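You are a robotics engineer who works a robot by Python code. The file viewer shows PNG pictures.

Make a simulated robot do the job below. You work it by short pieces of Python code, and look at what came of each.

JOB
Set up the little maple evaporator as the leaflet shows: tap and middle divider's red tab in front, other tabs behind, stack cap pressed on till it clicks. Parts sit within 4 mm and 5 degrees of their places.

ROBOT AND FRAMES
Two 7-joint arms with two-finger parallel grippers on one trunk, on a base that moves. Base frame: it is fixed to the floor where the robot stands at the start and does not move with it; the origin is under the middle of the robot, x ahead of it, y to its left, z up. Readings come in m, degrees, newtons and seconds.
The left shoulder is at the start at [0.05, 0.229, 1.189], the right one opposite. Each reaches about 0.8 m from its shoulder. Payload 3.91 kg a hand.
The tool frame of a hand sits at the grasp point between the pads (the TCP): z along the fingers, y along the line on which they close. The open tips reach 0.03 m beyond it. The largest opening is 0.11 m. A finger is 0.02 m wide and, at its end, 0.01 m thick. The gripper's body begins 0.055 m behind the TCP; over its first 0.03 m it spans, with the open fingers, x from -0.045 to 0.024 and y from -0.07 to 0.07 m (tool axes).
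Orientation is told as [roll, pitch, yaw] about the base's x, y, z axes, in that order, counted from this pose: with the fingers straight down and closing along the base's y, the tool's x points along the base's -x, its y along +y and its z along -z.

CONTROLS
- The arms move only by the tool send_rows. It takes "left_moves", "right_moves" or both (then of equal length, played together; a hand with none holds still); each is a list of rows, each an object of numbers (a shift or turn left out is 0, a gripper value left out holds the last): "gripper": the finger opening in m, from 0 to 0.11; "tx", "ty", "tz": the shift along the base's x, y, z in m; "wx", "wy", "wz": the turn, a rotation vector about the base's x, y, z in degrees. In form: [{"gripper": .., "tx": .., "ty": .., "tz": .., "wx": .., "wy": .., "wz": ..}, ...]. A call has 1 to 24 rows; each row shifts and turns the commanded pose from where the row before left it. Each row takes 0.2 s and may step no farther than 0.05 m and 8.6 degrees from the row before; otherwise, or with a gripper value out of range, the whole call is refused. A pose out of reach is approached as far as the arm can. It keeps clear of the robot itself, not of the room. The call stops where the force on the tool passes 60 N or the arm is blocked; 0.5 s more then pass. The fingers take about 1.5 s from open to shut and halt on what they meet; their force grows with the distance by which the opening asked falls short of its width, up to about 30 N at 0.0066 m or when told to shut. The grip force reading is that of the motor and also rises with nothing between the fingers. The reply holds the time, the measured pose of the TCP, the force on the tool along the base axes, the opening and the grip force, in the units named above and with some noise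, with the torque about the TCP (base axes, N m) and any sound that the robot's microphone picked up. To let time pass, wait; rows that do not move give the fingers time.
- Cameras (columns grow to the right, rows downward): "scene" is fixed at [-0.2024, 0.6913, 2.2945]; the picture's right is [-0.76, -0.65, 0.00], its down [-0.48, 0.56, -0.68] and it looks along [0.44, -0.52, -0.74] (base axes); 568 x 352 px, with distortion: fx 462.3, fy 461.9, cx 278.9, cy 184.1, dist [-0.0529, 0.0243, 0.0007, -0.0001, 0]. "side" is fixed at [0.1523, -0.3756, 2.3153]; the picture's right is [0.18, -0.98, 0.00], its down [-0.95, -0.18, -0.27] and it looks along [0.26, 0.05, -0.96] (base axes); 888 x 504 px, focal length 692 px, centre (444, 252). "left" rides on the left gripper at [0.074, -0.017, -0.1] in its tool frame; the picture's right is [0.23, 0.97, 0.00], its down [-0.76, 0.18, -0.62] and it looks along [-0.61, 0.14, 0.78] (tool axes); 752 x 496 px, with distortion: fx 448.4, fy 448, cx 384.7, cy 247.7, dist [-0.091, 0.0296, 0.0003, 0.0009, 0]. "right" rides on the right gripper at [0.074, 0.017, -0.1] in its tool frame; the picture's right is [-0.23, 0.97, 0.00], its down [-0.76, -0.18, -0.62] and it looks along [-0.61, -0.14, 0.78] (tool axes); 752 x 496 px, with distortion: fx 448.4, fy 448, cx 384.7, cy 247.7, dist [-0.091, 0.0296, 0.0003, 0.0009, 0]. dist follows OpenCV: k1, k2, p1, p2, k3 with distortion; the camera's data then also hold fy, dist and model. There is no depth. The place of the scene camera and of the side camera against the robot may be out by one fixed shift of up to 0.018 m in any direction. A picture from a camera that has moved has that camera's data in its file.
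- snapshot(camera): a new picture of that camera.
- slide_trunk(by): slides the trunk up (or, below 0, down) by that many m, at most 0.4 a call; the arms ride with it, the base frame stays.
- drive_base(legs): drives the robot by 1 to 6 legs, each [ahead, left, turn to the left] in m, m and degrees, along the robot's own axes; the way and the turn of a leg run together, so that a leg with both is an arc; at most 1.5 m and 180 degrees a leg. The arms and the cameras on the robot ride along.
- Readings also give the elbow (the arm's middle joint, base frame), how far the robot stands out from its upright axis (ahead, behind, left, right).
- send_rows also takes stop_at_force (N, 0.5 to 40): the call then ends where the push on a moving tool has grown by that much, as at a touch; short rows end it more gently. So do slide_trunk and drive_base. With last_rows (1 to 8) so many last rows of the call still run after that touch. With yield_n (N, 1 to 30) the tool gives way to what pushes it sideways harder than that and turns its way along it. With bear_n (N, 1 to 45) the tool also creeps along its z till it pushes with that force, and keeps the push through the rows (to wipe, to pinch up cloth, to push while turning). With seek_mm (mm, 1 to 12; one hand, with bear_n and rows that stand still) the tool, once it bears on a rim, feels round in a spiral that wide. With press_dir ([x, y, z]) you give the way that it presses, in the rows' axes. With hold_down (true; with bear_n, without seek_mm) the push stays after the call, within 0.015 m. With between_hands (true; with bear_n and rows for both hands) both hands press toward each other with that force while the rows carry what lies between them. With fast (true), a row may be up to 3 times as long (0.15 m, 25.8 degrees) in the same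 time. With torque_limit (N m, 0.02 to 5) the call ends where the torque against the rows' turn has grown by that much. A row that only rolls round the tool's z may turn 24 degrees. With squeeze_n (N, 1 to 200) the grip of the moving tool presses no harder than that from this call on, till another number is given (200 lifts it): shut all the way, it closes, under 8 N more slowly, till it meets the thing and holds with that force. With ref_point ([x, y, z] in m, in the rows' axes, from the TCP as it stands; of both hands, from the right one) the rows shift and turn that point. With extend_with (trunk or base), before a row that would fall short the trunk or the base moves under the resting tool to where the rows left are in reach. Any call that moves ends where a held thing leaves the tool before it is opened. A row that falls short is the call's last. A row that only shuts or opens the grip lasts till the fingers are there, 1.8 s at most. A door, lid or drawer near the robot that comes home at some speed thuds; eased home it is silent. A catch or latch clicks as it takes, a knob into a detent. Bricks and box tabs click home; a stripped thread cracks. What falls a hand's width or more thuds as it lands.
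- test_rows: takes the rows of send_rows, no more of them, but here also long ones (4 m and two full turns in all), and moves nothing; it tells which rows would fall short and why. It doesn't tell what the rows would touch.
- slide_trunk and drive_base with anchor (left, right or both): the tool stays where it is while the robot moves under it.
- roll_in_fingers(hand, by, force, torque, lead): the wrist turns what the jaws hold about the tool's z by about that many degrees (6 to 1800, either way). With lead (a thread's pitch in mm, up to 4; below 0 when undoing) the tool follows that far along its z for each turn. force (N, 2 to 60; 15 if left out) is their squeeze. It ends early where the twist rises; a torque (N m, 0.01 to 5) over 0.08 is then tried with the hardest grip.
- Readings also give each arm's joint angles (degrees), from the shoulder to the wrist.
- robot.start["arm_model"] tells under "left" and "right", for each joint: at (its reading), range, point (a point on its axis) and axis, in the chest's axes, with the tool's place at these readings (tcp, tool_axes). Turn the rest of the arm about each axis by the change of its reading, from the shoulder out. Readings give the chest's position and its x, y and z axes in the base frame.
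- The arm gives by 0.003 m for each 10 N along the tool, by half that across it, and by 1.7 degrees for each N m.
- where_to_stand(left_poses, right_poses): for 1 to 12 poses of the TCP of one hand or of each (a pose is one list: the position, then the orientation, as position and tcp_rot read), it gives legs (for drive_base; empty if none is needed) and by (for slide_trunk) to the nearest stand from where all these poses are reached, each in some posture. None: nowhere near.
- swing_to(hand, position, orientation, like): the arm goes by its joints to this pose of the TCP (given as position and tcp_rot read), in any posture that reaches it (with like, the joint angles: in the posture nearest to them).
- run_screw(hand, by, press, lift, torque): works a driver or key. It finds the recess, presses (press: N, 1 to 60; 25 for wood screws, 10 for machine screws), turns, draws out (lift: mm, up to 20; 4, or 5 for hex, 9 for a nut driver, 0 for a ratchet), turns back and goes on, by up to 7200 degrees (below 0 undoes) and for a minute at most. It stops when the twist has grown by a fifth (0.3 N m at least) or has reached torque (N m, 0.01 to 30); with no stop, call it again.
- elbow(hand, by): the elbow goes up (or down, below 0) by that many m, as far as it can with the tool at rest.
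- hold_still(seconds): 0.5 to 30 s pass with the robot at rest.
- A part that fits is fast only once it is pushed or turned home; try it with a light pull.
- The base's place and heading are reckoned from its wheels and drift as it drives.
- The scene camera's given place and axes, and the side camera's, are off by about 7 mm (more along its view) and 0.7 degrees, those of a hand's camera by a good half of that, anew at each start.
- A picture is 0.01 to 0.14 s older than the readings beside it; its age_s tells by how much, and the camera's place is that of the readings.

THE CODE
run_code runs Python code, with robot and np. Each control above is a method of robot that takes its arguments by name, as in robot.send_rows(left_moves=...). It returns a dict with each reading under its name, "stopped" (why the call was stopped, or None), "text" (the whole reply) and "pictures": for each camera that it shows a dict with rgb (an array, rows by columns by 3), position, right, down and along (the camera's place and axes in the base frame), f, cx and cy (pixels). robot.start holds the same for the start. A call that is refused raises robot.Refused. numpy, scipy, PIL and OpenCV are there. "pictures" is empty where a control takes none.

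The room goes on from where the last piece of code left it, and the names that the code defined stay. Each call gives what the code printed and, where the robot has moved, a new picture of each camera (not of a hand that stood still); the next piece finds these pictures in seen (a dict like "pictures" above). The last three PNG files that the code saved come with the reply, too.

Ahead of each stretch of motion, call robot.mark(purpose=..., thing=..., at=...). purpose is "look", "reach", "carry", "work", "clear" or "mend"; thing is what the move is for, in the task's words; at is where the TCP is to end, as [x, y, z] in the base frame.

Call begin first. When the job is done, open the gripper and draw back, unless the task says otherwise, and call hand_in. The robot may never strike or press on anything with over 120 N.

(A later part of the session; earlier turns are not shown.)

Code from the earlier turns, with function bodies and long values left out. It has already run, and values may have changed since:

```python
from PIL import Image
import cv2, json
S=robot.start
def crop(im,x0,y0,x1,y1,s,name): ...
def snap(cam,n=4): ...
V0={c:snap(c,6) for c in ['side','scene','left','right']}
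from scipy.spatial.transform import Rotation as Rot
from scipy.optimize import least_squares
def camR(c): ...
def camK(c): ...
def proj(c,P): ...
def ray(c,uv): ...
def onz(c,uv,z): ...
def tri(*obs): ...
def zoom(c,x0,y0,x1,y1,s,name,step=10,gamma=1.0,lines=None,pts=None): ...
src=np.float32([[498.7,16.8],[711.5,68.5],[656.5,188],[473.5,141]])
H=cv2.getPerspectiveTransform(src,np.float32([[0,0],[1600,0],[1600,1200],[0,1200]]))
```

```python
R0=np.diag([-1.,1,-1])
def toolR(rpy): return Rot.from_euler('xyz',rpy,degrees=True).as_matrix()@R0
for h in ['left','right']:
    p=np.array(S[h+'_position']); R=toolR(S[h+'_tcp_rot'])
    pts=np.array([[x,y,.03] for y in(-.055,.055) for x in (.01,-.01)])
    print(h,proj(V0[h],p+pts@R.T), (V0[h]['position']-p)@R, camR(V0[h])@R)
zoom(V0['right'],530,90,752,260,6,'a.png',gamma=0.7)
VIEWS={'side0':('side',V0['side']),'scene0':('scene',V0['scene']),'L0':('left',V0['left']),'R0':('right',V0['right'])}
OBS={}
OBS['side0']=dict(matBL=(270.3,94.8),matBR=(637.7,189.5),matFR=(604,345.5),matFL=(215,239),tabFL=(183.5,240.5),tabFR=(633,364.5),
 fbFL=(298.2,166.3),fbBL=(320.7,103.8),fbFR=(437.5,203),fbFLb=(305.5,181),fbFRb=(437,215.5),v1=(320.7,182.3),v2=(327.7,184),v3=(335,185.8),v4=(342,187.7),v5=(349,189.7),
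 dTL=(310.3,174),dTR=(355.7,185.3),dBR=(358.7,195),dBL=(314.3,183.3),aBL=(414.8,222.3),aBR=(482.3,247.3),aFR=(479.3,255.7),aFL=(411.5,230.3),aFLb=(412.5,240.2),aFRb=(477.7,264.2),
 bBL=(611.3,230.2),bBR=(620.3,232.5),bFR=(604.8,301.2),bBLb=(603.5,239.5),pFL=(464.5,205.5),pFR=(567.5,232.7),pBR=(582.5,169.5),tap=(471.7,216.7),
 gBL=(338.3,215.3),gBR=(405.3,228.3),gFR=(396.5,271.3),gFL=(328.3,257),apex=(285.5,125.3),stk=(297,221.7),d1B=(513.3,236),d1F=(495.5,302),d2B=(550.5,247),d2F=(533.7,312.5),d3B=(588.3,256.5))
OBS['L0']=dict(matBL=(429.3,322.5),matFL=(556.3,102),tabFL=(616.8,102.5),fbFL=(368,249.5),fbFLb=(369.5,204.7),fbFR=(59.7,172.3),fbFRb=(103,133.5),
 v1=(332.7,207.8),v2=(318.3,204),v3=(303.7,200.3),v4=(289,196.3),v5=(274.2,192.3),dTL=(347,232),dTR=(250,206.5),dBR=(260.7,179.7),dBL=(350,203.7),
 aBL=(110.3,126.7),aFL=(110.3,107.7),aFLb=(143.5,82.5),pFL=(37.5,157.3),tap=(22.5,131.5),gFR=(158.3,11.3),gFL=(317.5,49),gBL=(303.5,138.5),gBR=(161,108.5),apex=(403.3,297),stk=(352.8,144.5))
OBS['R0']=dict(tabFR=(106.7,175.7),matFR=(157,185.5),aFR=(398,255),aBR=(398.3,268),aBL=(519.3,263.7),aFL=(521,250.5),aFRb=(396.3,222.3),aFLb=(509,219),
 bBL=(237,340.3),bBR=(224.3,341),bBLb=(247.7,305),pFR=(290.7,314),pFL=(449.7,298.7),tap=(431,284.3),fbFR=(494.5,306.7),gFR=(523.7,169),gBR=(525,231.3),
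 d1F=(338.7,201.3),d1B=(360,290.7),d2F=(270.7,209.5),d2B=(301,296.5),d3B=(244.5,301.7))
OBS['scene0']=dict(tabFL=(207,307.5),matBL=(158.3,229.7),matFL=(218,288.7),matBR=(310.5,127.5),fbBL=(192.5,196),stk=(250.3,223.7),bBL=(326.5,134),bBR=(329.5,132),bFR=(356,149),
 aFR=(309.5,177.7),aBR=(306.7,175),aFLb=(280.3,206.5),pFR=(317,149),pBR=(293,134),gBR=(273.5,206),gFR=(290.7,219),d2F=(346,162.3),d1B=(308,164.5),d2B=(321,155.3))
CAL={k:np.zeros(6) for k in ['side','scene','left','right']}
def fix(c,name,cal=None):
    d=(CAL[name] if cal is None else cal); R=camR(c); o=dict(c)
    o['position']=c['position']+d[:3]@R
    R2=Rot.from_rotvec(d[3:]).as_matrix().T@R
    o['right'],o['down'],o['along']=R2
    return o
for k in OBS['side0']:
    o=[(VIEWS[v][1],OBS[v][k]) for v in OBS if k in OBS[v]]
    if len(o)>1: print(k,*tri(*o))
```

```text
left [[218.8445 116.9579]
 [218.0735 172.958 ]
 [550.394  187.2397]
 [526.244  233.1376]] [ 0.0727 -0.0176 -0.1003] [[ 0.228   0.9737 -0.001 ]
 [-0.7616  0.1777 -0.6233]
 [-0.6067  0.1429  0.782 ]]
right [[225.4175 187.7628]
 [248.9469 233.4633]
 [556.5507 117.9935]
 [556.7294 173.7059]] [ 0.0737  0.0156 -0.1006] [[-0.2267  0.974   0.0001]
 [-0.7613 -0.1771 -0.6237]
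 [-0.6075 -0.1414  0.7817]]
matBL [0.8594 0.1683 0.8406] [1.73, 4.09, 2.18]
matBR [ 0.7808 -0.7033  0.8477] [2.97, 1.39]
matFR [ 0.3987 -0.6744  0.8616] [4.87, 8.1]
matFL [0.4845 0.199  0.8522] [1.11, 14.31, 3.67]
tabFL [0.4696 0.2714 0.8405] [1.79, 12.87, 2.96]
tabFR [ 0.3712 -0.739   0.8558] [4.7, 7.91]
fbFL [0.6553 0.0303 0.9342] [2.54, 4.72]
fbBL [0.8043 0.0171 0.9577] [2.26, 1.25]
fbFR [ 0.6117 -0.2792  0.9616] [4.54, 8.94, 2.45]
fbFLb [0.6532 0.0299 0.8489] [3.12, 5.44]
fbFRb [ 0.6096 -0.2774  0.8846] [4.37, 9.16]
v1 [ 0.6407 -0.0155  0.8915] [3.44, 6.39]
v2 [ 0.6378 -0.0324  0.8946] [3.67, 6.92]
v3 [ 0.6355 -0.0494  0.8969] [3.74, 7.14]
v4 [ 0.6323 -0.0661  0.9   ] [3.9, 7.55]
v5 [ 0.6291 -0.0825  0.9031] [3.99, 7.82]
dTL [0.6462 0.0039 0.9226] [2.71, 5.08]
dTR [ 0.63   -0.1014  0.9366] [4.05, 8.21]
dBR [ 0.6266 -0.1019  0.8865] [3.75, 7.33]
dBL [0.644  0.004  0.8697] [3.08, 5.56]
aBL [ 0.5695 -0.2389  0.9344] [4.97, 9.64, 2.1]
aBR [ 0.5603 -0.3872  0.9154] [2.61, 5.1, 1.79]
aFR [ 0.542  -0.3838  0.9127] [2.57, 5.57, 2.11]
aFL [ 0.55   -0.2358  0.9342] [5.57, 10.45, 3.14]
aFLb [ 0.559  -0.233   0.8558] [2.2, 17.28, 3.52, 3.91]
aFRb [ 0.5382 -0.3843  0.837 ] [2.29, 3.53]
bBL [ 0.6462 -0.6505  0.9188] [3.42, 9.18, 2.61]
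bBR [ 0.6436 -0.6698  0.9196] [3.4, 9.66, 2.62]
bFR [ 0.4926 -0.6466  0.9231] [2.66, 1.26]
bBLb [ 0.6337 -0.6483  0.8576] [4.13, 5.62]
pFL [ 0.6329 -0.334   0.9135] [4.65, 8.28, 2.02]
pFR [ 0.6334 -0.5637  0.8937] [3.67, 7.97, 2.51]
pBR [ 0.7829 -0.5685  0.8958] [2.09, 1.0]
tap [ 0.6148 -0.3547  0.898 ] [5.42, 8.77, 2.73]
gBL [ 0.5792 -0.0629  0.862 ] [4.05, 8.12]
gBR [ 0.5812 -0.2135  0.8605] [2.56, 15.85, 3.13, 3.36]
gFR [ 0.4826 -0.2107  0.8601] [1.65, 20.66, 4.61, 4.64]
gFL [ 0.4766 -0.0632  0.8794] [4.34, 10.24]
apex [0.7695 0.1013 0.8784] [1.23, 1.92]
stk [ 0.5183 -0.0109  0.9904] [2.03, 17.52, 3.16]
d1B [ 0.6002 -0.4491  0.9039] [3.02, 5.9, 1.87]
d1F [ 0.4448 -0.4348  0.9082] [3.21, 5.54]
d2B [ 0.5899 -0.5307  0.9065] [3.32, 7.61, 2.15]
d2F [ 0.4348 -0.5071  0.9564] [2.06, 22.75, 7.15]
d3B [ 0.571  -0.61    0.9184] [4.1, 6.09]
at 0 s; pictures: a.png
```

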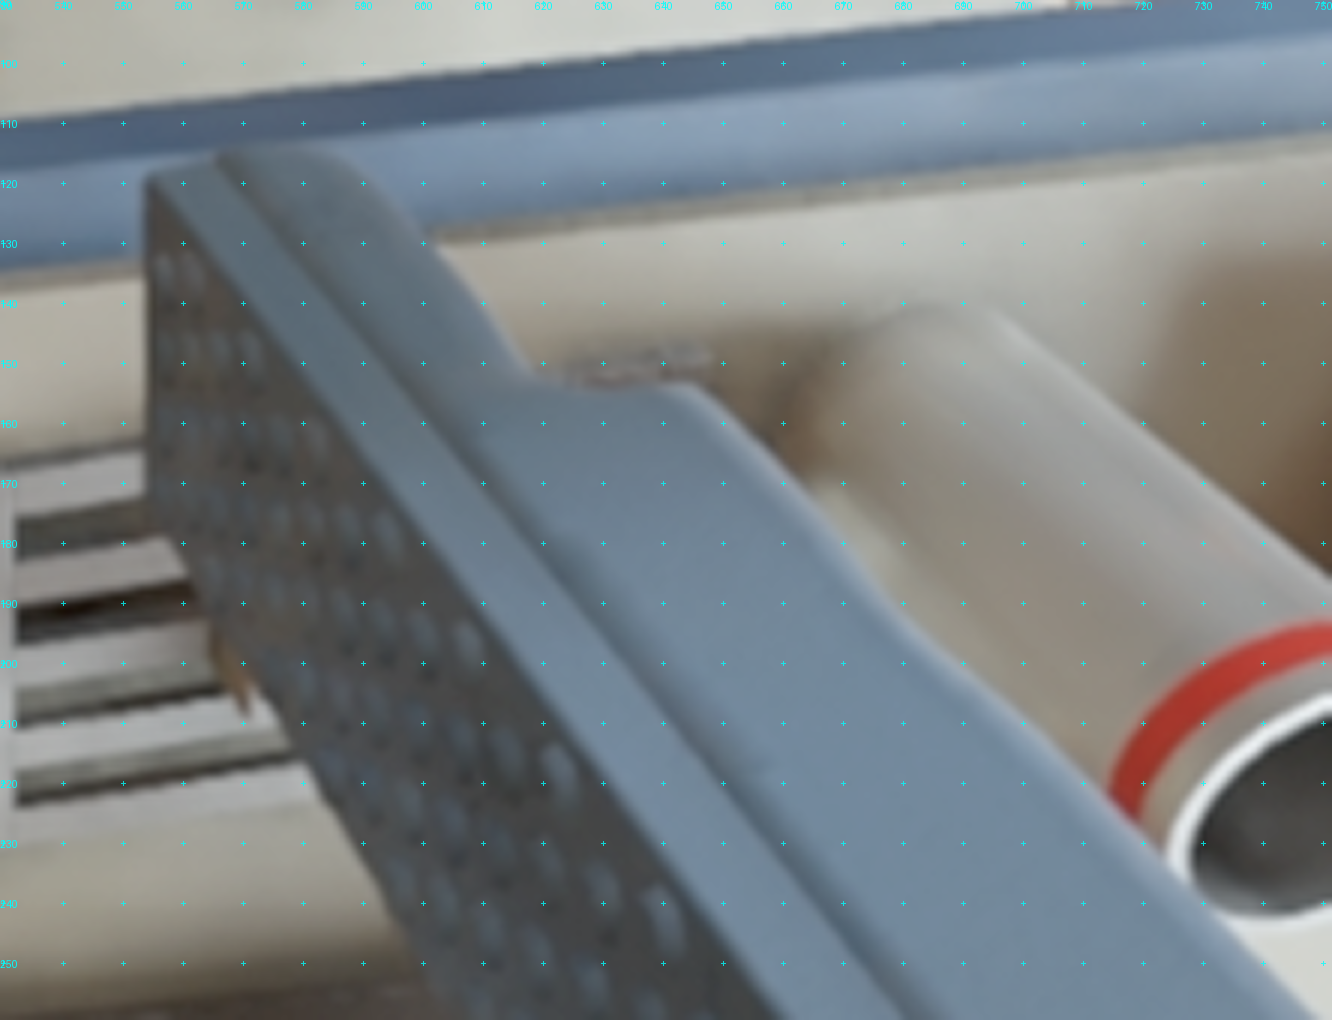

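```python
MOUNT={'left':(np.array([.074,-.017,-.1]),camR(V0['left'])@R0),'right':(np.array([.074,.017,-.1]),camR(V0['right'])@R0)}
def toolcam(h,cal=None):
    c=dict(V0[h]); c['position']=MOUNT[h][0]; c['right'],c['down'],c['along']=MOUNT[h][1]
    return fix(c,h,cal)
TIP={'left':[([.01,-.055,.03],(211.5,111)),([-.01,-.055,.03],(212,166)),([.01,.055,.03],(548,183)),([-.01,.055,.03],(525.5,227.5))],
     'right':[([.01,-.055,.03],(212,189.3)),([-.01,-.055,.03],(236.7,235)),([.01,.055,.03],(553.7,118.7)),([-.01,.055,.03],(553.7,174))]}
OBS['scene0'].pop('d2F')
SAMEZ=[['matBL','matBR','matFR','matFL','aFLb','aFRb','bBLb'],['tabFL','tabFR'],['fbFL','fbBL','fbFR'],['fbFLb','fbFRb'],['v1','v2','v3','v4','v5'],['aBL','aBR','aFR','aFL','bBL','bBR','bFR'],['pFL','pFR','pBR'],['gBL','gBR','gFR','gFL'],['d1B','d1F','d2B','d2F','d3B']]
KNOWN=[]  # (name, axis, value, sigma)
def BA(verbose=True):
    global PT
    names=[k for k in dict.fromkeys(k for v in OBS for k in OBS[v]) if sum(k in OBS[v] for v in OBS)>1]
    idx={k:i for i,k in enumerate(names)}; cams=list(CAL)
    P0=np.array([tri(*[(fix(VIEWS[v][1],VIEWS[v][0]),OBS[v][k]) for v in OBS if k in OBS[v]])[0] for k in names])
    hv=[v for v in OBS if VIEWS[v][0] in('left','right')]
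    def res(x,rep=False):
        cal={c:x[6*i:6*i+6] for i,c in enumerate(cams)}; e={v:x[24+6*i:30+6*i] for i,v in enumerate(hv)}
        Pn=x[24+6*len(hv):].reshape(-1,3); r=[]
        for v in OBS:
            n,c=VIEWS[v]; ks=[k for k in OBS[v] if k in idx]
            d=proj(fix(c,n,cal[n]+e.get(v,0)),Pn[[idx[k] for k in ks]])-np.array([OBS[v][k] for k in ks])
            if rep: print(v,'rms',np.sqrt((d**2).mean()).round(2),{k:tuple(a.round(1).tolist()) for k,a in zip(ks,d) if np.abs(a).max()>1.0},e.get(v,np.zeros(1))*1000)
            r.append(d.ravel()/(0.4 if n in('side','scene') else 0.5))
        for h in TIP:
            d=proj(toolcam(h,cal[h]),[a for a,b in TIP[h]])-np.array([b for a,b in TIP[h]])
            if rep: print(h,'tips',d.round(1).tolist())
            r.append(d.ravel()/1.5)
        for c in cams:
            s=(.012,.012) if c in('side','scene') else (.003,.006)
            r+= [cal[c][:3]/s[0],cal[c][3:]/s[1]]
        for v in hv: r+=[e[v][:3]/.0004,e[v][3:]/.001]
        for g in SAMEZ:
            z=Pn[[idx[k] for k in g if k in idx],2]
            if len(z): r.append((z-z.mean())/.0004)
        for k,ax,val,sg in KNOWN:
            ks=k if isinstance(k,list) else [k]
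            r.append([(Pn[[idx[j] for j in ks]].mean(0)@np.array(ax)-val)/sg])
        return np.concatenate(r)
    x0=np.r_[np.concatenate([CAL[c] for c in cams]),np.zeros(6*len(hv)),P0.ravel()]
    s=least_squares(res,x0,loss='soft_l1',f_scale=2,x_scale=.001)
    for i,c in enumerate(cams): CAL[c]=s.x[6*i:6*i+6]
    PT=dict(zip(names,s.x[24+6*len(hv):].reshape(-1,3)))
    if verbose:
        res(s.x,True); cov=np.linalg.inv(s.jac.T@s.jac); sd=np.sqrt(np.diag(cov))[24+6*len(hv):].reshape(-1,3)
        for c in cams: print(c,CAL[c][:3]*1000,np.degrees(CAL[c][3:]))
        for k in names: print(k,PT[k],(sd[idx[k]]*1000).round(1))
BA()
```

```text
side0 rms 0.26 {} [0.]
L0 rms 0.18 {} [-0.0278  0.0277  0.0359 -0.0138  0.1478  0.1283]
R0 rms 0.29 {} [ 0.0136 -0.0129 -0.0328  0.0146  0.0987 -0.0563]
scene0 rms 0.31 {'gFR': (1.0, -0.4)} [0.]
left tips [[0.6, -0.8], [-0.3, 1.6], [0.7, -1.4], [-1.1, 0.8]]
right tips [[0.4, -0.6], [0.5, 0.6], [-0.5, -1.0], [-0.3, 1.1]]
side [-0.8386 16.2441 -2.8175] [ 0.0518  0.0132 -0.0293]
scene [6.0147 6.2199 1.4414] [ 0.0994  0.6216 -0.1084]
left [-0.6466  2.3662  2.5803] [-0.0865  0.3602  0.1518]
right [ 0.8202 -0.3143  4.2686] [-0.05    0.2667 -0.135 ]
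matBL [0.8279 0.1588 0.8664] [3.2 2.2 2.5]
matBR [ 0.7509 -0.7025  0.8664] [3.2 3.3 2.5]
matFR [ 0.3912 -0.6706  0.8663] [1.7 3.  2.5]
matFL [0.4688 0.1908 0.8664] [1.6 2.  2.5]
tabFL [0.4555 0.2629 0.8534] [1.8 2.3 2.6]
tabFR [ 0.3662 -0.7382  0.8535] [1.9 3.5 2.6]
fbFL [0.631  0.0242 0.9649] [2.  1.3 2.2]
fbBL [0.7801 0.0099 0.965 ] [2.7 1.7 2.2]
fbFR [ 0.6045 -0.2763  0.9648] [1.8 1.4 2.2]
fbFLb [0.6307 0.0243 0.8814] [2.2 1.5 2.9]
fbFRb [ 0.6042 -0.276   0.8814] [2.  1.6 2.9]
v1 [ 0.6219 -0.018   0.9152] [2.  1.3 2.5]
v2 [ 0.6206 -0.0339  0.9152] [2.  1.2 2.5]
v3 [ 0.6194 -0.0501  0.9152] [2.  1.2 2.5]
v4 [ 0.6179 -0.066   0.9152] [2.  1.2 2.5]
v5 [ 0.6162 -0.082   0.9152] [2.  1.2 2.5]
dTL [0.6248 0.0001 0.9496] [2.6 1.3 3.4]
dTR [ 0.6173 -0.1004  0.9473] [2.1 1.1 2.8]
dBR [ 0.6153 -0.1006  0.8965] [2.2 1.2 3.3]
dBL [0.6236 0.0004 0.8978] [2.6 1.4 3.9]
aBL [ 0.5631 -0.2368  0.9373] [1.6 1.2 2.2]
aBR [ 0.5356 -0.385   0.9374] [1.7 1.6 2.2]
aFR [ 0.5161 -0.3814  0.9373] [1.6 1.5 2.2]
aFL [ 0.5435 -0.2341  0.9373] [1.5 1.2 2.2]
aFLb [ 0.5444 -0.2336  0.8666] [1.7 1.3 2.5]
aFRb [ 0.517  -0.3819  0.8665] [1.8 1.7 2.5]
bBL [ 0.6211 -0.6426  0.9374] [2.4 2.8 2.2]
bBR [ 0.6191 -0.6618  0.9374] [2.4 2.9 2.2]
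bFR [ 0.4687 -0.6474  0.9373] [1.9 2.8 2.2]
bBLb [ 0.6211 -0.6425  0.8665] [2.5 3.  2.5]
pFL [ 0.6266 -0.3308  0.9155] [2.  1.6 2.5]
pFR [ 0.6066 -0.5568  0.9156] [2.3 2.4 2.6]
pBR [ 0.7537 -0.5689  0.9155] [2.9 2.7 2.6]
tap [ 0.6094 -0.3519  0.899 ] [2.1 1.7 2.7]
gBL [ 0.5686 -0.0625  0.8725] [1.8 1.2 2.5]
gBR [ 0.5661 -0.2142  0.8726] [1.8 1.3 2.5]
gFR [ 0.4691 -0.2124  0.8724] [1.4 1.2 2.5]
gFL [ 0.4723 -0.0616  0.8725] [1.4 1.1 2.5]
apex [0.7408 0.0923 0.9107] [3.1 2.  3.5]
stk [ 0.4997 -0.0146  1.0061] [1.6 0.9 2.9]
d1B [ 0.5725 -0.4442  0.9291] [2.1 1.9 2.4]
d1F [ 0.4295 -0.4312  0.9293] [1.5 1.6 2.4]
d2B [ 0.5641 -0.5241  0.9292] [2.1 2.2 2.4]
d2F [ 0.4223 -0.5107  0.9293] [1.6 2.  2.4]
d3B [ 0.5575 -0.6039  0.9291] [2.2 2.6 2.4]
at 0 s; pictures: none, as the robot has not moved
```

```python
def C(v): return fix(VIEWS[v][1],VIEWS[v][0])
def Rz(a): return Rot.from_euler('z',a,degrees=True).as_matrix()
def setF():
    global FO,FY,FR_
    d=PT['fbFL']-PT['fbFR']; FY=np.degrees(np.arctan2(-d[0],d[1])); FR_=Rz(FY)
    FO=(PT['fbFL']+PT['fbFR'])/2+FR_@[.0753,0,0]; FO[2]=PT['matFL'][2]
setF(); print(FO,FY)
toF=lambda p:(np.array(p)-FO)@FR_*1000
frF=lambda p:FO+np.array(p,float)/1000@FR_.T
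def onpl(c,uv,n,p):
    v=ray(c,uv); t=((np.array(p)-c['position'])@n)/(v@n); return c['position']+v*t[:,None]
def lineF(*obs):
    # line along the F y axis: returns (x,z) in F
    A=[];b=[]
    for c,uvs in obs:
        o=toF(c['position'])
        for v in ray(c,uvs)@FR_:
            n=np.array([v[2],-v[0]]); n/=np.linalg.norm(n); A.append(n); b.append(n@o[[0,2]])
    return np.linalg.lstsq(np.array(A),np.array(b),rcond=None)[0]
sd,L0,Rr0=C('side0'),C('L0'),C('R0')
print('rail front edge',lineF((L0,[(219,255.5),(338,284.5)]),(sd,[(310,165.5),(374,182)])))
print('rail back edge',lineF((L0,[(220,263),(335,290.5)]),(sd,[(313.5,161.7),(375,178)])))
zt=PT['fbFL'][2]
for z in (19,):
    print('rail foot',toF(onz(L0,[(230,247),(341,273.5)],FO[2]+z/1000)))
    print('backwall foot',toF(onz(sd,[(327,122),(386,137.5)],FO[2]+z/1000)))
    print('back rail foot',toF(onz(sd,[(322.5,136),(381,151)],FO[2]+z/1000)))
print('wall inner',toF(onz(L0,[(362,253),(212,214.3),(350,287)],zt)),toF(onz(sd,[(301,164.3),(321.5,106.5),(402,191)],zt)))
print('bridge',toF(onz(L0,[(211,214.5),(203,289),(215,215.5),(207,289)],zt-.004)),toF(onz(sd,[(390.5,128.5),(393.5,129.5),(372.5,183.5),(376,184.5)],zt-.004)))
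print('tab front',toF(onpl(L0,[(297.5,237),(322.5,243),(302,220),(325,225.5)],FR_[:,0],frF([-79,0,0]))))
print('tab front2',toF(onpl(Rr0,[(571,288.5),(589,287)],FR_[:,0],frF([-79,0,0]))))
print('tab back',toF(onpl(sd,[(341.5,104.5),(352.5,107.3),(400.5,120),(411,122.7)],FR_[:,0],frF([79,0,0]))))
print('tab left',toF(onz(sd,[(309,123.5),(302.7,139.5)],zt+.012)))
print('stops',toF(onz(sd,[(421.5,132),(418,142),(407,179),(404,189)],zt+.012)))
for h in(15,20,25): print('collar',toF(onz(sd,[(429.3,160.8),(418.3,160.8),(440.3,160.8),(420.3,160.8),(438.3,160.8)],zt+h/1000)))
for k in PT: print(k,toF(PT[k]).round(1))
```

```text
[ 0.6927 -0.1327  0.8664] -5.037066141133159
rail front edge [-94.8093 179.8415]
rail back edge [-85.0993 177.8425]
rail foot [[ 36.2692   1.3681  19.    ]
 [ 36.0922 146.1459  19.    ]]
backwall foot [[ 71.0072 148.5257  19.    ]
 [ 70.2586   9.1786  19.    ]]
back rail foot [[ 35.5766 147.5503  19.    ]
 [ 35.9153  10.4484  19.    ]]
wall inner [[-68.9578 146.3888  98.4525]
 [-70.5075  -7.0108  98.4525]
 [-18.4037 147.5668  98.4525]] [[-69.4662 146.243   98.4525]
 [ 68.8851 146.6683  98.4525]
 [-69.8437 -74.4496  98.4525]]
bridge [[-66.793   -8.8536  94.4525]
 [ 40.507   -9.3896  94.4525]
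 [-66.7949  -4.8997  94.4525]
 [ 39.0396  -4.9762  94.4525]] [[ 60.9448  -9.9932  94.4525]
 [ 60.4291 -16.8242  94.4525]
 [-68.9951  -9.8463  94.4525]
 [-69.1668 -17.5264  94.4525]]
tab front [[-79.      78.4934 111.1753]
 [-79.     103.4058 110.8226]
 [-79.      78.9163  82.3158]
 [-79.     103.0245  81.6509]]
tab front2 [[-79.     -49.912   83.1595]
 [-79.     -27.1332  83.8712]]
tab back [[ 79.     102.9482 111.3242]
 [ 79.      78.4149 111.348 ]
 [ 79.     -27.8067 109.1119]
 [ 79.     -50.9567 109.0046]]
tab left [[ 18.8446 155.7949 110.4525]
 [-19.5588 156.8531 110.4525]]
stops [[ 63.6969 -78.5047 110.4525]
 [ 39.7763 -77.7462 110.4525]
 [-45.9368 -78.8708 110.4525]
 [-68.6702 -79.1154 110.4525]]
collar [[   4.0962 -112.5611  113.4525]
 [  -2.0181  -90.5747  113.4525]
 [  10.2105 -134.5477  113.4525]
 [  -0.9064  -94.5722  113.4525]
 [   9.0988 -130.5501  113.4525]]
collar [[   2.0826 -113.2376  118.4525]
 [  -4.0088  -91.3337  118.4525]
 [   8.174  -135.1418  118.4525]
 [  -2.9013  -95.3162  118.4525]
 [   7.0665 -131.1592  118.4525]]
collar [[   0.069  -113.9141  123.4525]
 [  -5.9995  -92.0926  123.4525]
 [   6.1375 -135.7359  123.4525]
 [  -4.8961  -96.0601  123.4525]
 [   5.0341 -131.7683  123.4525]]
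matBL [109.  302.2  -0.1]
matBR [ 108.  -562.6    0. ]
matFR [-253.2 -562.3   -0.1]
matFL [-251.5  302.6    0. ]
tabFL [-271.1  373.2  -13. ]
tabFR [-272.1 -631.9  -13. ]
fbFL [-75.3 150.8  98.5]
fbBL [ 74.5 149.7  98.6]
fbFR [ -75.3 -150.8   98.4]
fbFLb [-75.6 150.9  15. ]
fbFRb [ -75.6 -150.5   14.9]
v1 [-80.6 108.   48.8]
v2 [-80.5  92.   48.8]
v3 [-80.3  75.8  48.7]
v4 [-80.4  59.8  48.8]
v5 [-80.7  43.8  48.8]
dTL [-79.3 126.3  83.2]
dTR [-78.   25.5  80.9]
dBR [-79.9  25.1  30.1]
dBL [-80.5 126.5  31.3]
aBL [-120.  -115.2   70.9]
aBR [-134.4 -265.2   71. ]
aFR [-154.1 -263.3   70.9]
aFL [-139.8 -114.2   70.9]
aFLb [-138.9 -113.5    0.2]
aFRb [-153.2 -263.7    0.1]
bBL [ -26.6 -514.2   71. ]
bBR [ -26.9 -533.6   71. ]
bFR [-178.  -532.5   70.9]
bBLb [ -26.6 -514.2    0. ]
pFL [ -48.5 -203.2   49.1]
pFR [ -48.6 -430.    49.2]
pBR [  99.  -429.2   49.1]
tap [ -63.8 -225.7   32.6]
gBL [-129.8   59.     6.1]
gBR [-119.   -92.3    6.2]
gFR [-215.8  -99.     6. ]
gFL [-225.8   51.5    6. ]
apex [ 28.1 228.3  44.3]
stk [-202.7  100.7  139.7]
d1B [ -92.5 -320.9   62.7]
d1F [-236.  -320.5   62.9]
d2B [ -93.8 -401.2   62.8]
d2F [-236.2 -400.3   62.9]
d3B [ -93.3 -481.3   62.7]
at 0 s; pictures: none, as the robot has not moved
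```

```python
print('rail front edge',lineF((L0,[(219,255.5),(338,284.5)]),(sd,[(322,132.5),(383,148.3)])))
print('rail back edge',lineF((L0,[(220,263),(335,290.5)]),(sd,[(326,128.5),(385,143.3)])))
for z in (35,40,45,50):
    print(z,toF(onz(L0,[(219,255.5),(338,284.5),(220,263),(335,290.5)],FO[2]+z/1000))[:,0],toF(onz(sd,[(322,132.5),(383,148.3),(326,128.5),(385,143.3),(310,165.5),(374,182),(313.5,161.7),(375,178)],FO[2]+z/1000))[:,0])
def boxL(x0,x1,y0,y1,z0,z1,f=None):
    f=f or frF
    q=lambda z:[(x0,y0,z),(x1,y0,z),(x1,y1,z),(x0,y1,z),(x0,y0,z)]
    return [f(q(z0)),f(q(z1))]+[f([(x,y,z0),(x,y,z1)]) for x in(x0,x1) for y in(y0,y1)]
def rectL(x0,x1,y0,y1,z,f=None): return [(f or frF)([(x0,y0,z),(x1,y0,z),(x1,y1,z),(x0,y1,z),(x0,y0,z)])]
def circL(x,y,z,r,f=None): return [(f or frF)([(x+r*np.cos(a),y+r*np.sin(a),z) for a in np.linspace(0,2*np.pi,33)])]
zoom(sd,290,95,465,220,9,'a.png',gamma=0.45,step=20)
zoom(L0,180,190,380,320,8,'b.png',gamma=0.45,step=20)
```

```text
rail front edge [34.0517 42.1183]
rail back edge [46.4362 41.3588]
35 [39.9076 41.5137 51.9635 53.163 ] [ 36.9586  36.8942  48.573   49.5441 -45.0556 -44.3941 -34.48   -34.9037]
40 [35.2388 36.8259 47.1519 48.3372] [ 34.9405  34.8763  46.5138  47.4814 -46.7833 -46.1242 -36.2452 -36.6674]
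45 [30.5701 32.1382 42.3403 43.5114] [ 32.9224  32.8584  44.4546  45.4188 -48.511  -47.8542 -38.0104 -38.4311]
50 [25.9014 27.4504 37.5287 38.6856] [ 30.9043  30.8406  42.3954  43.3562 -50.2387 -49.5843 -39.7755 -40.1947]
at 0 s; pictures: a.png, b.png
```

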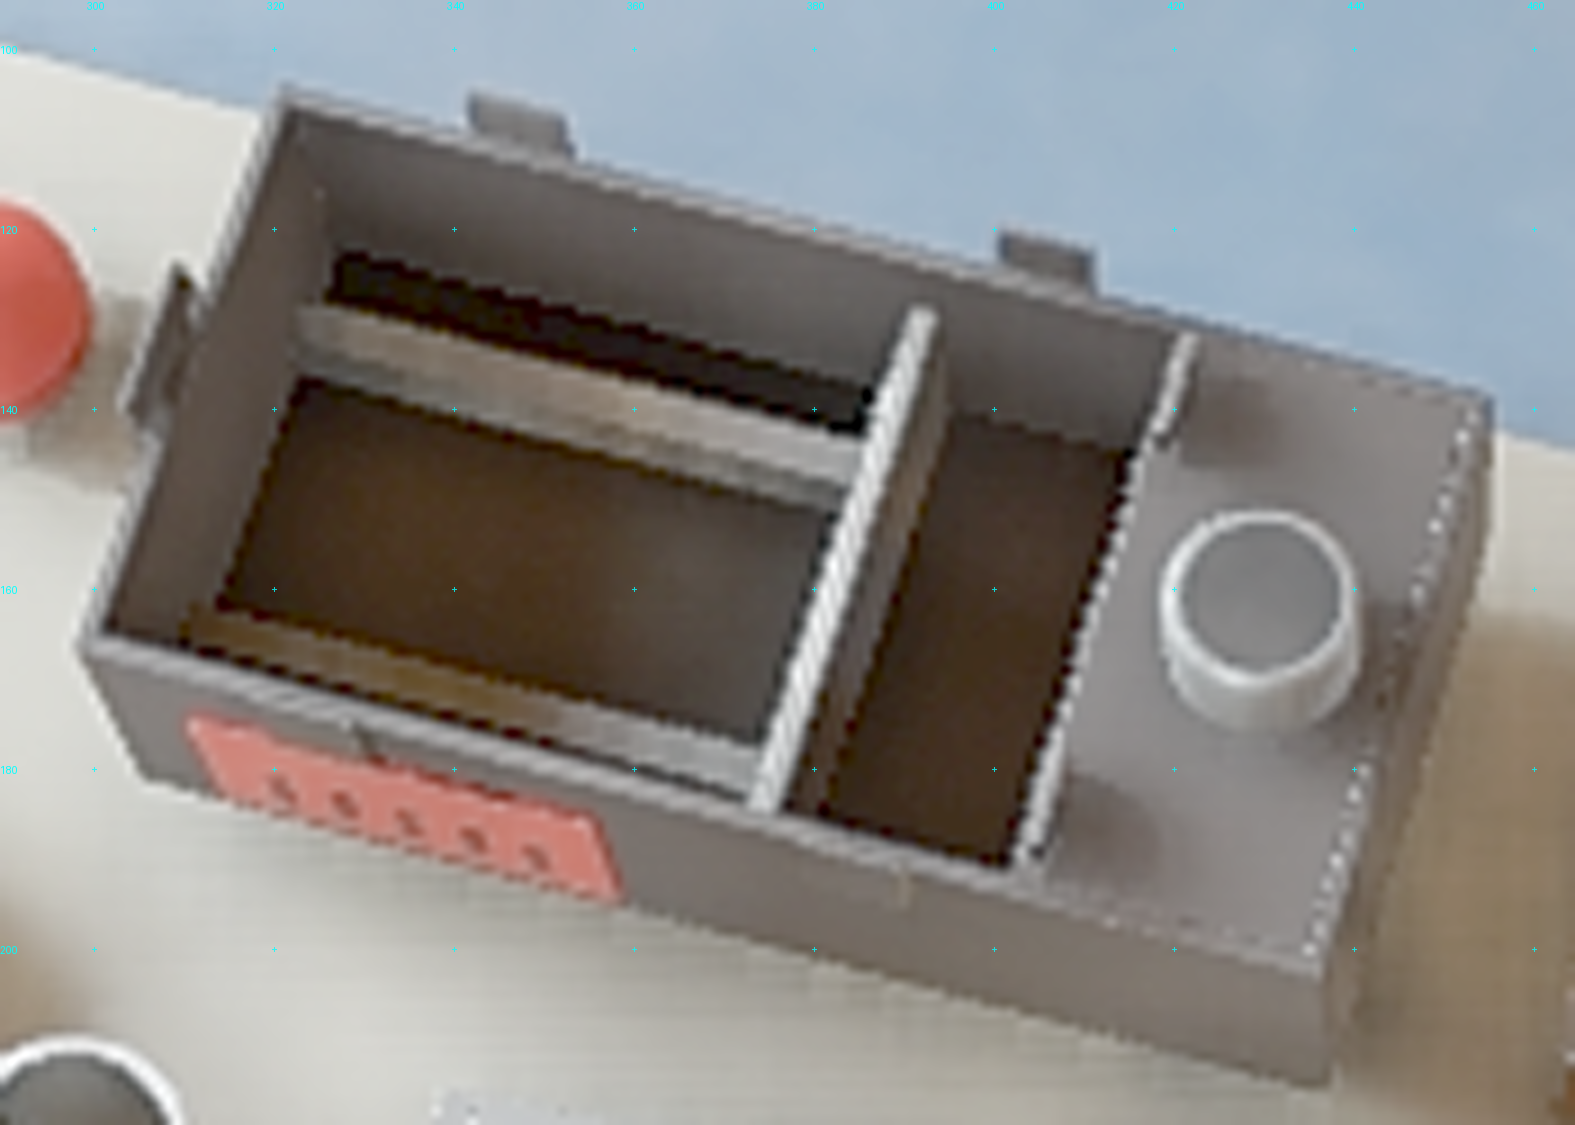

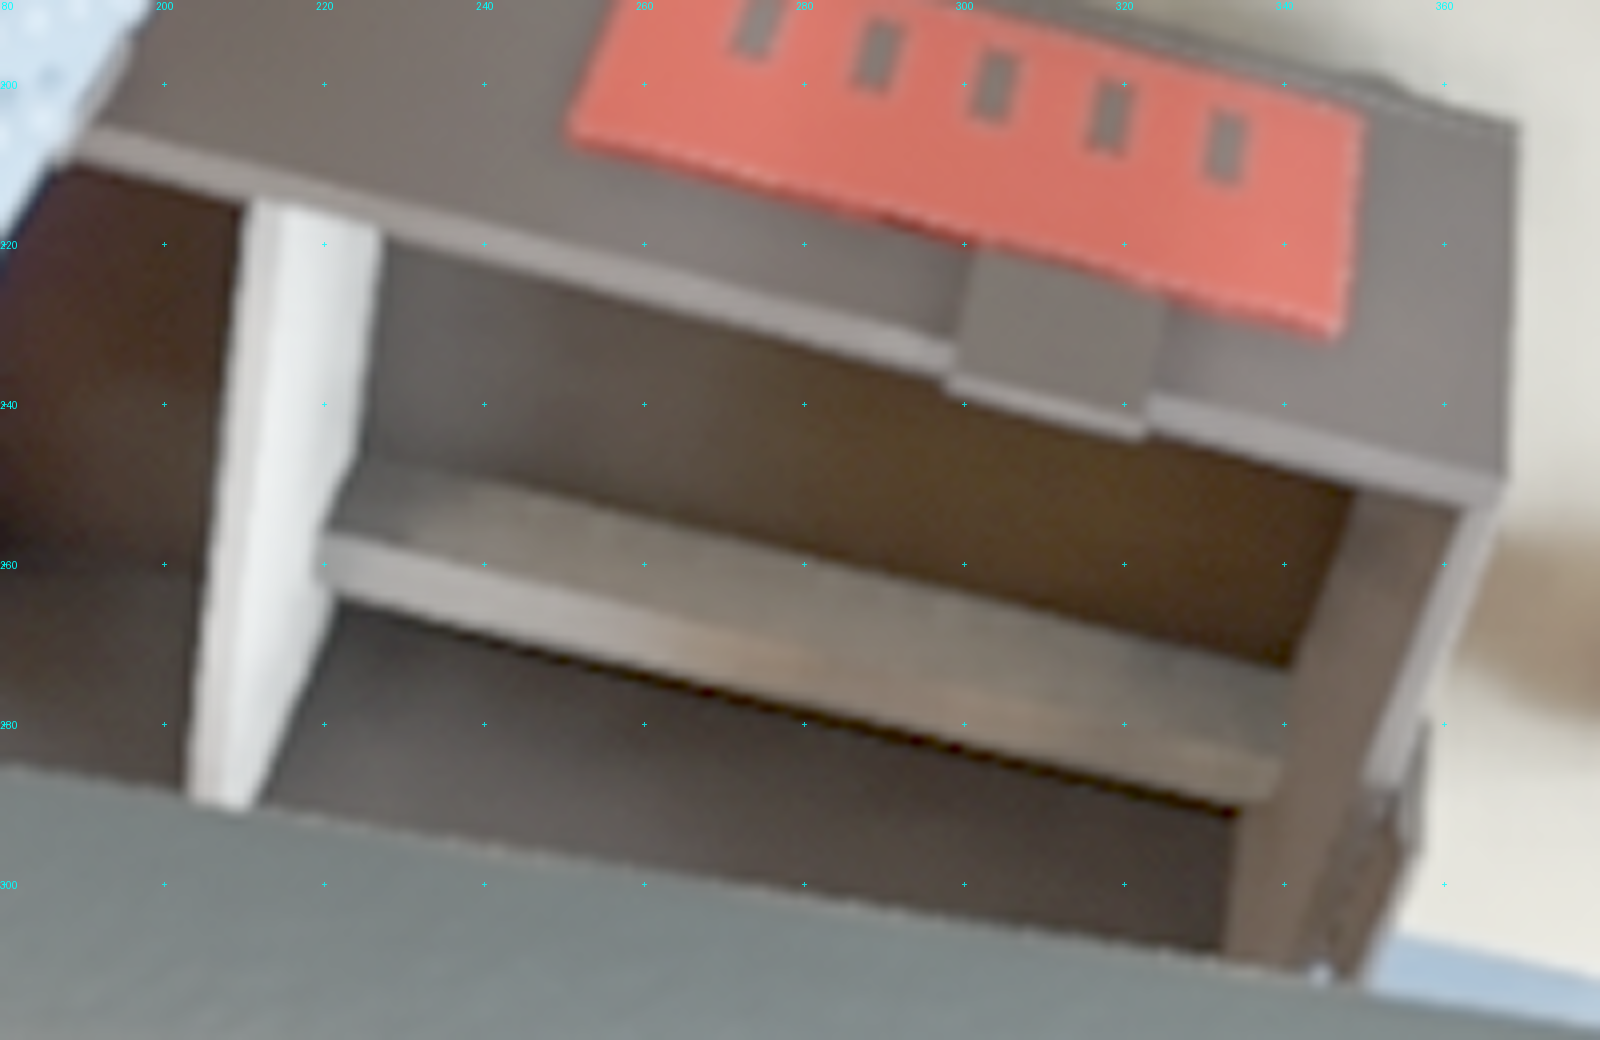

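```python
AM=S['arm_model']
def FK(h,q):
    m=AM[h]; R=np.eye(3); t=np.zeros(3); pts=[]
    for i in range(7):
        a=np.array(m['axis'][i]); a/=np.linalg.norm(a); p=np.array(m['point'][i])
        pts.append(R@p+t)
        Ri=Rot.from_rotvec(a*np.radians(q[i]-m['at'][i])).as_matrix()
        t=R@(p-Ri@p)+t; R=R@Ri
    return R@np.array(m['tcp'])+t, R@np.array(m['tool_axes']).T, np.array(pts)
for h in AM:
    for e in (2,10,20,30,40,50):
        q=list(AM[h]['at']); q[3]=e; _,_,pts=FK(h,q); print(h,e,np.linalg.norm(pts[5]-pts[1]).round(4),end='; ')
    print()
print(onz(sd,[(345,405),(372,412),(265,390)],0.25),onz(sd,[(345,405),(372,412),(265,390)],0.1))
zoom(sd,150,260,660,504,3,'a.png',gamma=0.7,step=20,lines=[[(0.295*np.cos(a),0.295*np.sin(a),0.2) for a in np.linspace(0,6.3,40)],frF([(-272,373,-866),(-272,-632,-866)])])
zoom(C('scene0'),200,150,500,352,5,'b.png',gamma=0.7,step=20,lines=[[(0.295*np.cos(a),0.295*np.sin(a),0.2) for a in np.linspace(0,6.3,40)],frF([(-272,373,-866),(-272,-632,-866)])])
pb=frF([58,63,130]).tolist()
for kw in [dict(right_poses=[pb+[0,0,85]]),dict(left_poses=[pb+[0,0,-95]]),dict(left_poses=[pb+[0,0,85]]),dict(right_poses=[pb+[0,0,85],[.545,-.645,.96,0,0,-5]])]:
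    print(robot.where_to_stand(**kw)['text'])
```

```text
left 2 0.6106; left 10 0.6112; left 20 0.6077; left 30 0.5996; left 40 0.5869; left 50 0.5698; 
right 2 0.6106; right 10 0.6112; right 20 0.6077; right 30 0.5996; right 40 0.5869; right 50 0.5698; 
[[ 0.1908 -0.0749  0.25  ]
 [ 0.1857 -0.1564  0.25  ]
 [ 0.1901  0.1651  0.25  ]] [[ 0.1948 -0.0529  0.1   ]
 [ 0.1893 -0.1404  0.1   ]
 [ 0.194   0.2045  0.1   ]]
legs: [[0.075, 0.0, 0.0], [0.0, 0.0, 60.0]]
by: 0.0
legs: [[0.075, 0.0, 0.0], [0.0, 0.0, -60.0]]
by: 0.0
legs: [[0.075, 0.0, 0.0], [0.0, 0.0, -60.0]]
by: 0.0
legs: [[0.075, -0.15, 0.0], [0.0, 0.0, 60.0]]
by: 0.0
at 0 s; pictures: scene, side, a.png, b.png
```

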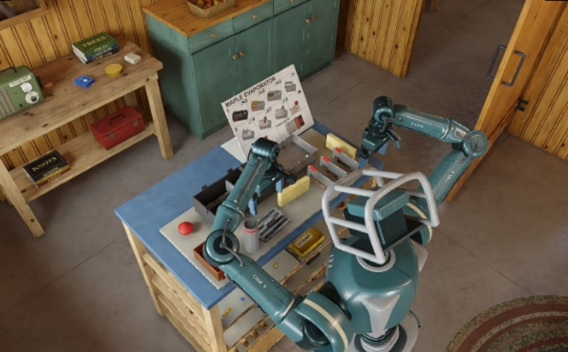

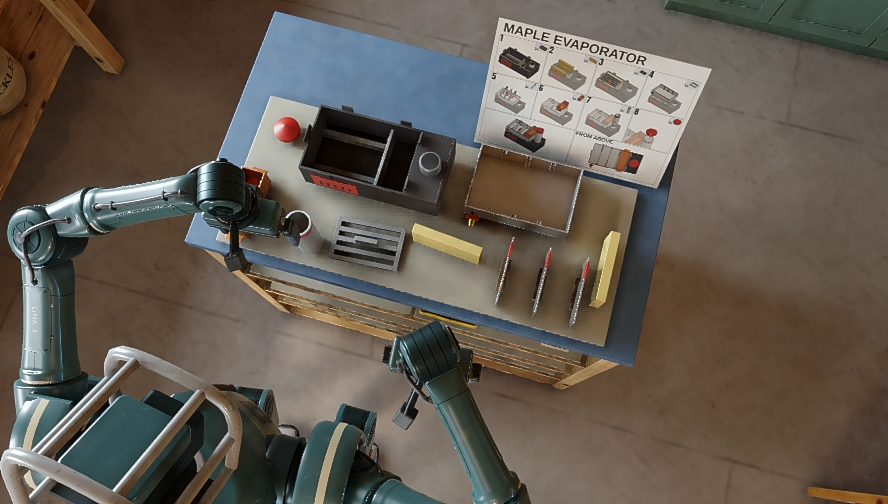

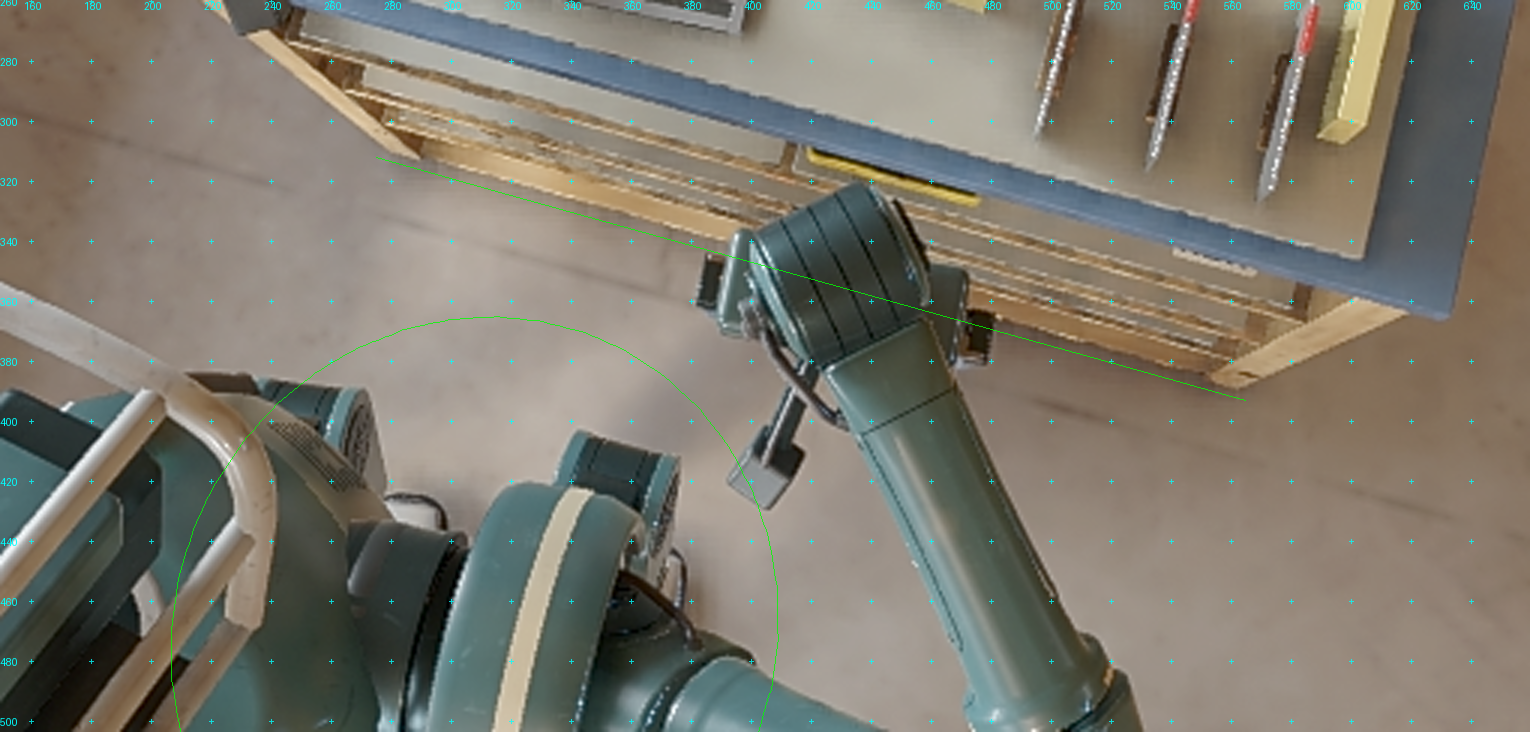

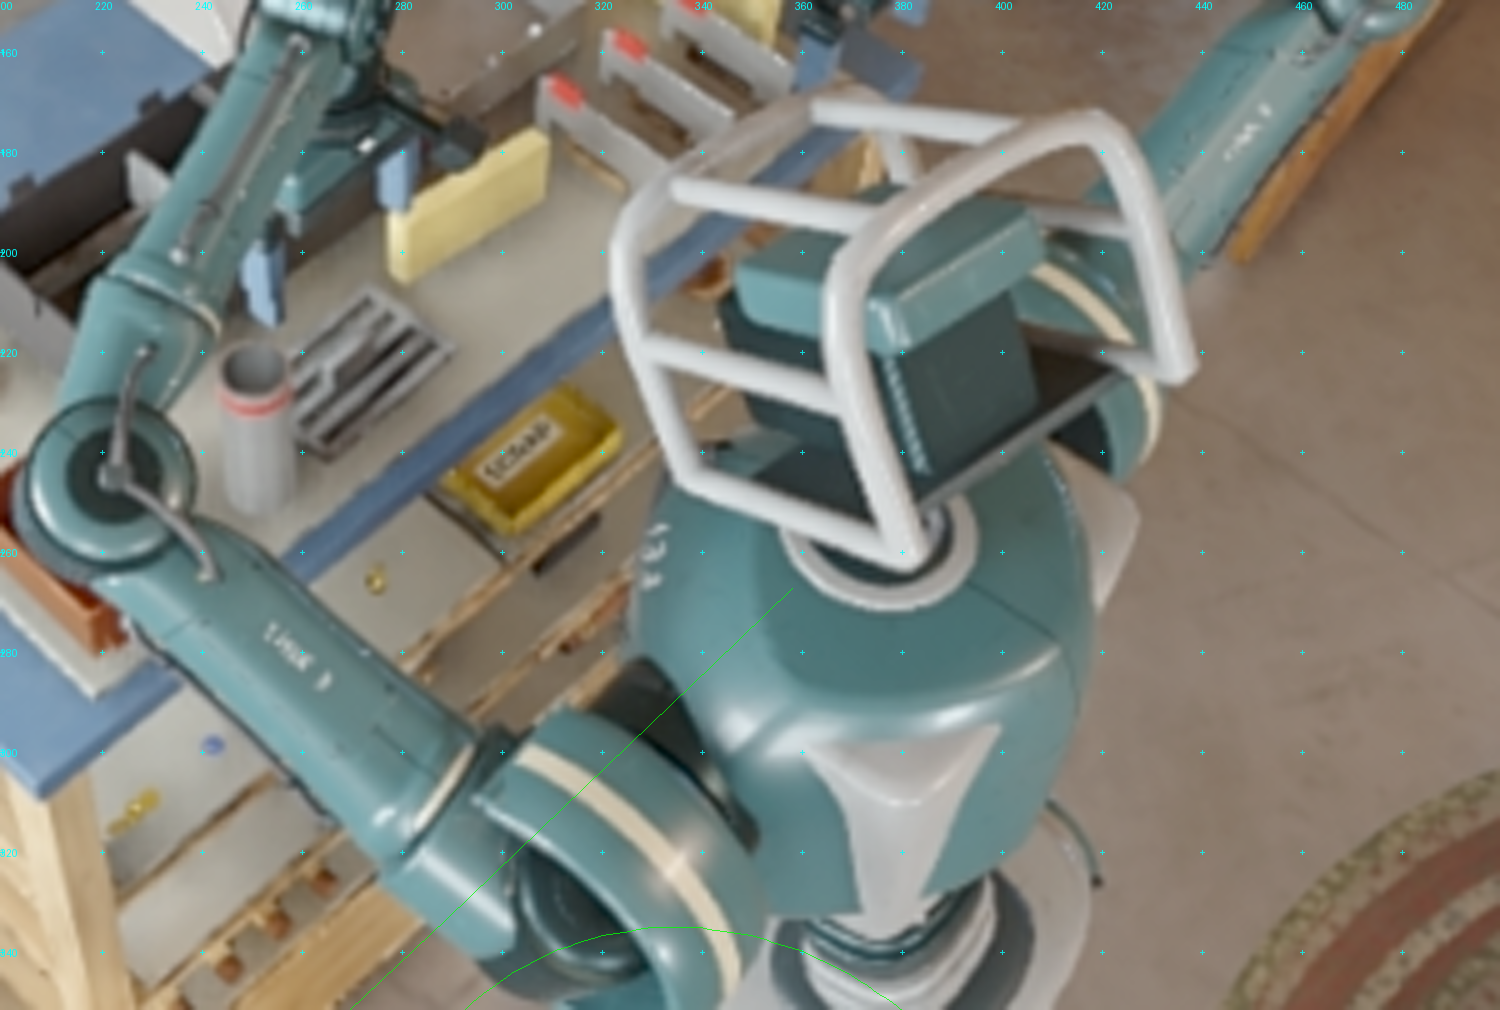

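```python
L=[frF([(-272,340,z),(-272,-600,z)]) for z in (-13,-200,-350,-500,-650,-866)]+[frF([(-272,y,-13),(-272,y,-866)]) for y in (340,-600)]
zoom(Rr0,100,0,752,200,2.5,'a.png',gamma=0.7,step=20,lines=L)
zoom(sd,190,230,650,400,3.5,'b.png',gamma=0.7,step=20,lines=L)
zoom(C('scene0'),190,220,360,352,7,'c.png',gamma=0.7,step=20,lines=L)
for z in (0.8,1.0,1.2): print(onz(sd,[(232,385),(262,405),(278,425)],z))
```

```text
[[ 0.173   0.0929  0.8   ]
 [ 0.1439  0.0188  0.8   ]
 [ 0.1098 -0.025   0.8   ]]
[[ 0.1681  0.0307  1.    ]
 [ 0.1428 -0.0336  1.    ]
 [ 0.1133 -0.0716  1.    ]]
[[ 0.1632 -0.0315  1.2   ]
 [ 0.1418 -0.086   1.2   ]
 [ 0.1167 -0.1182  1.2   ]]
at 0 s; pictures: a.png, b.png, c.png
```

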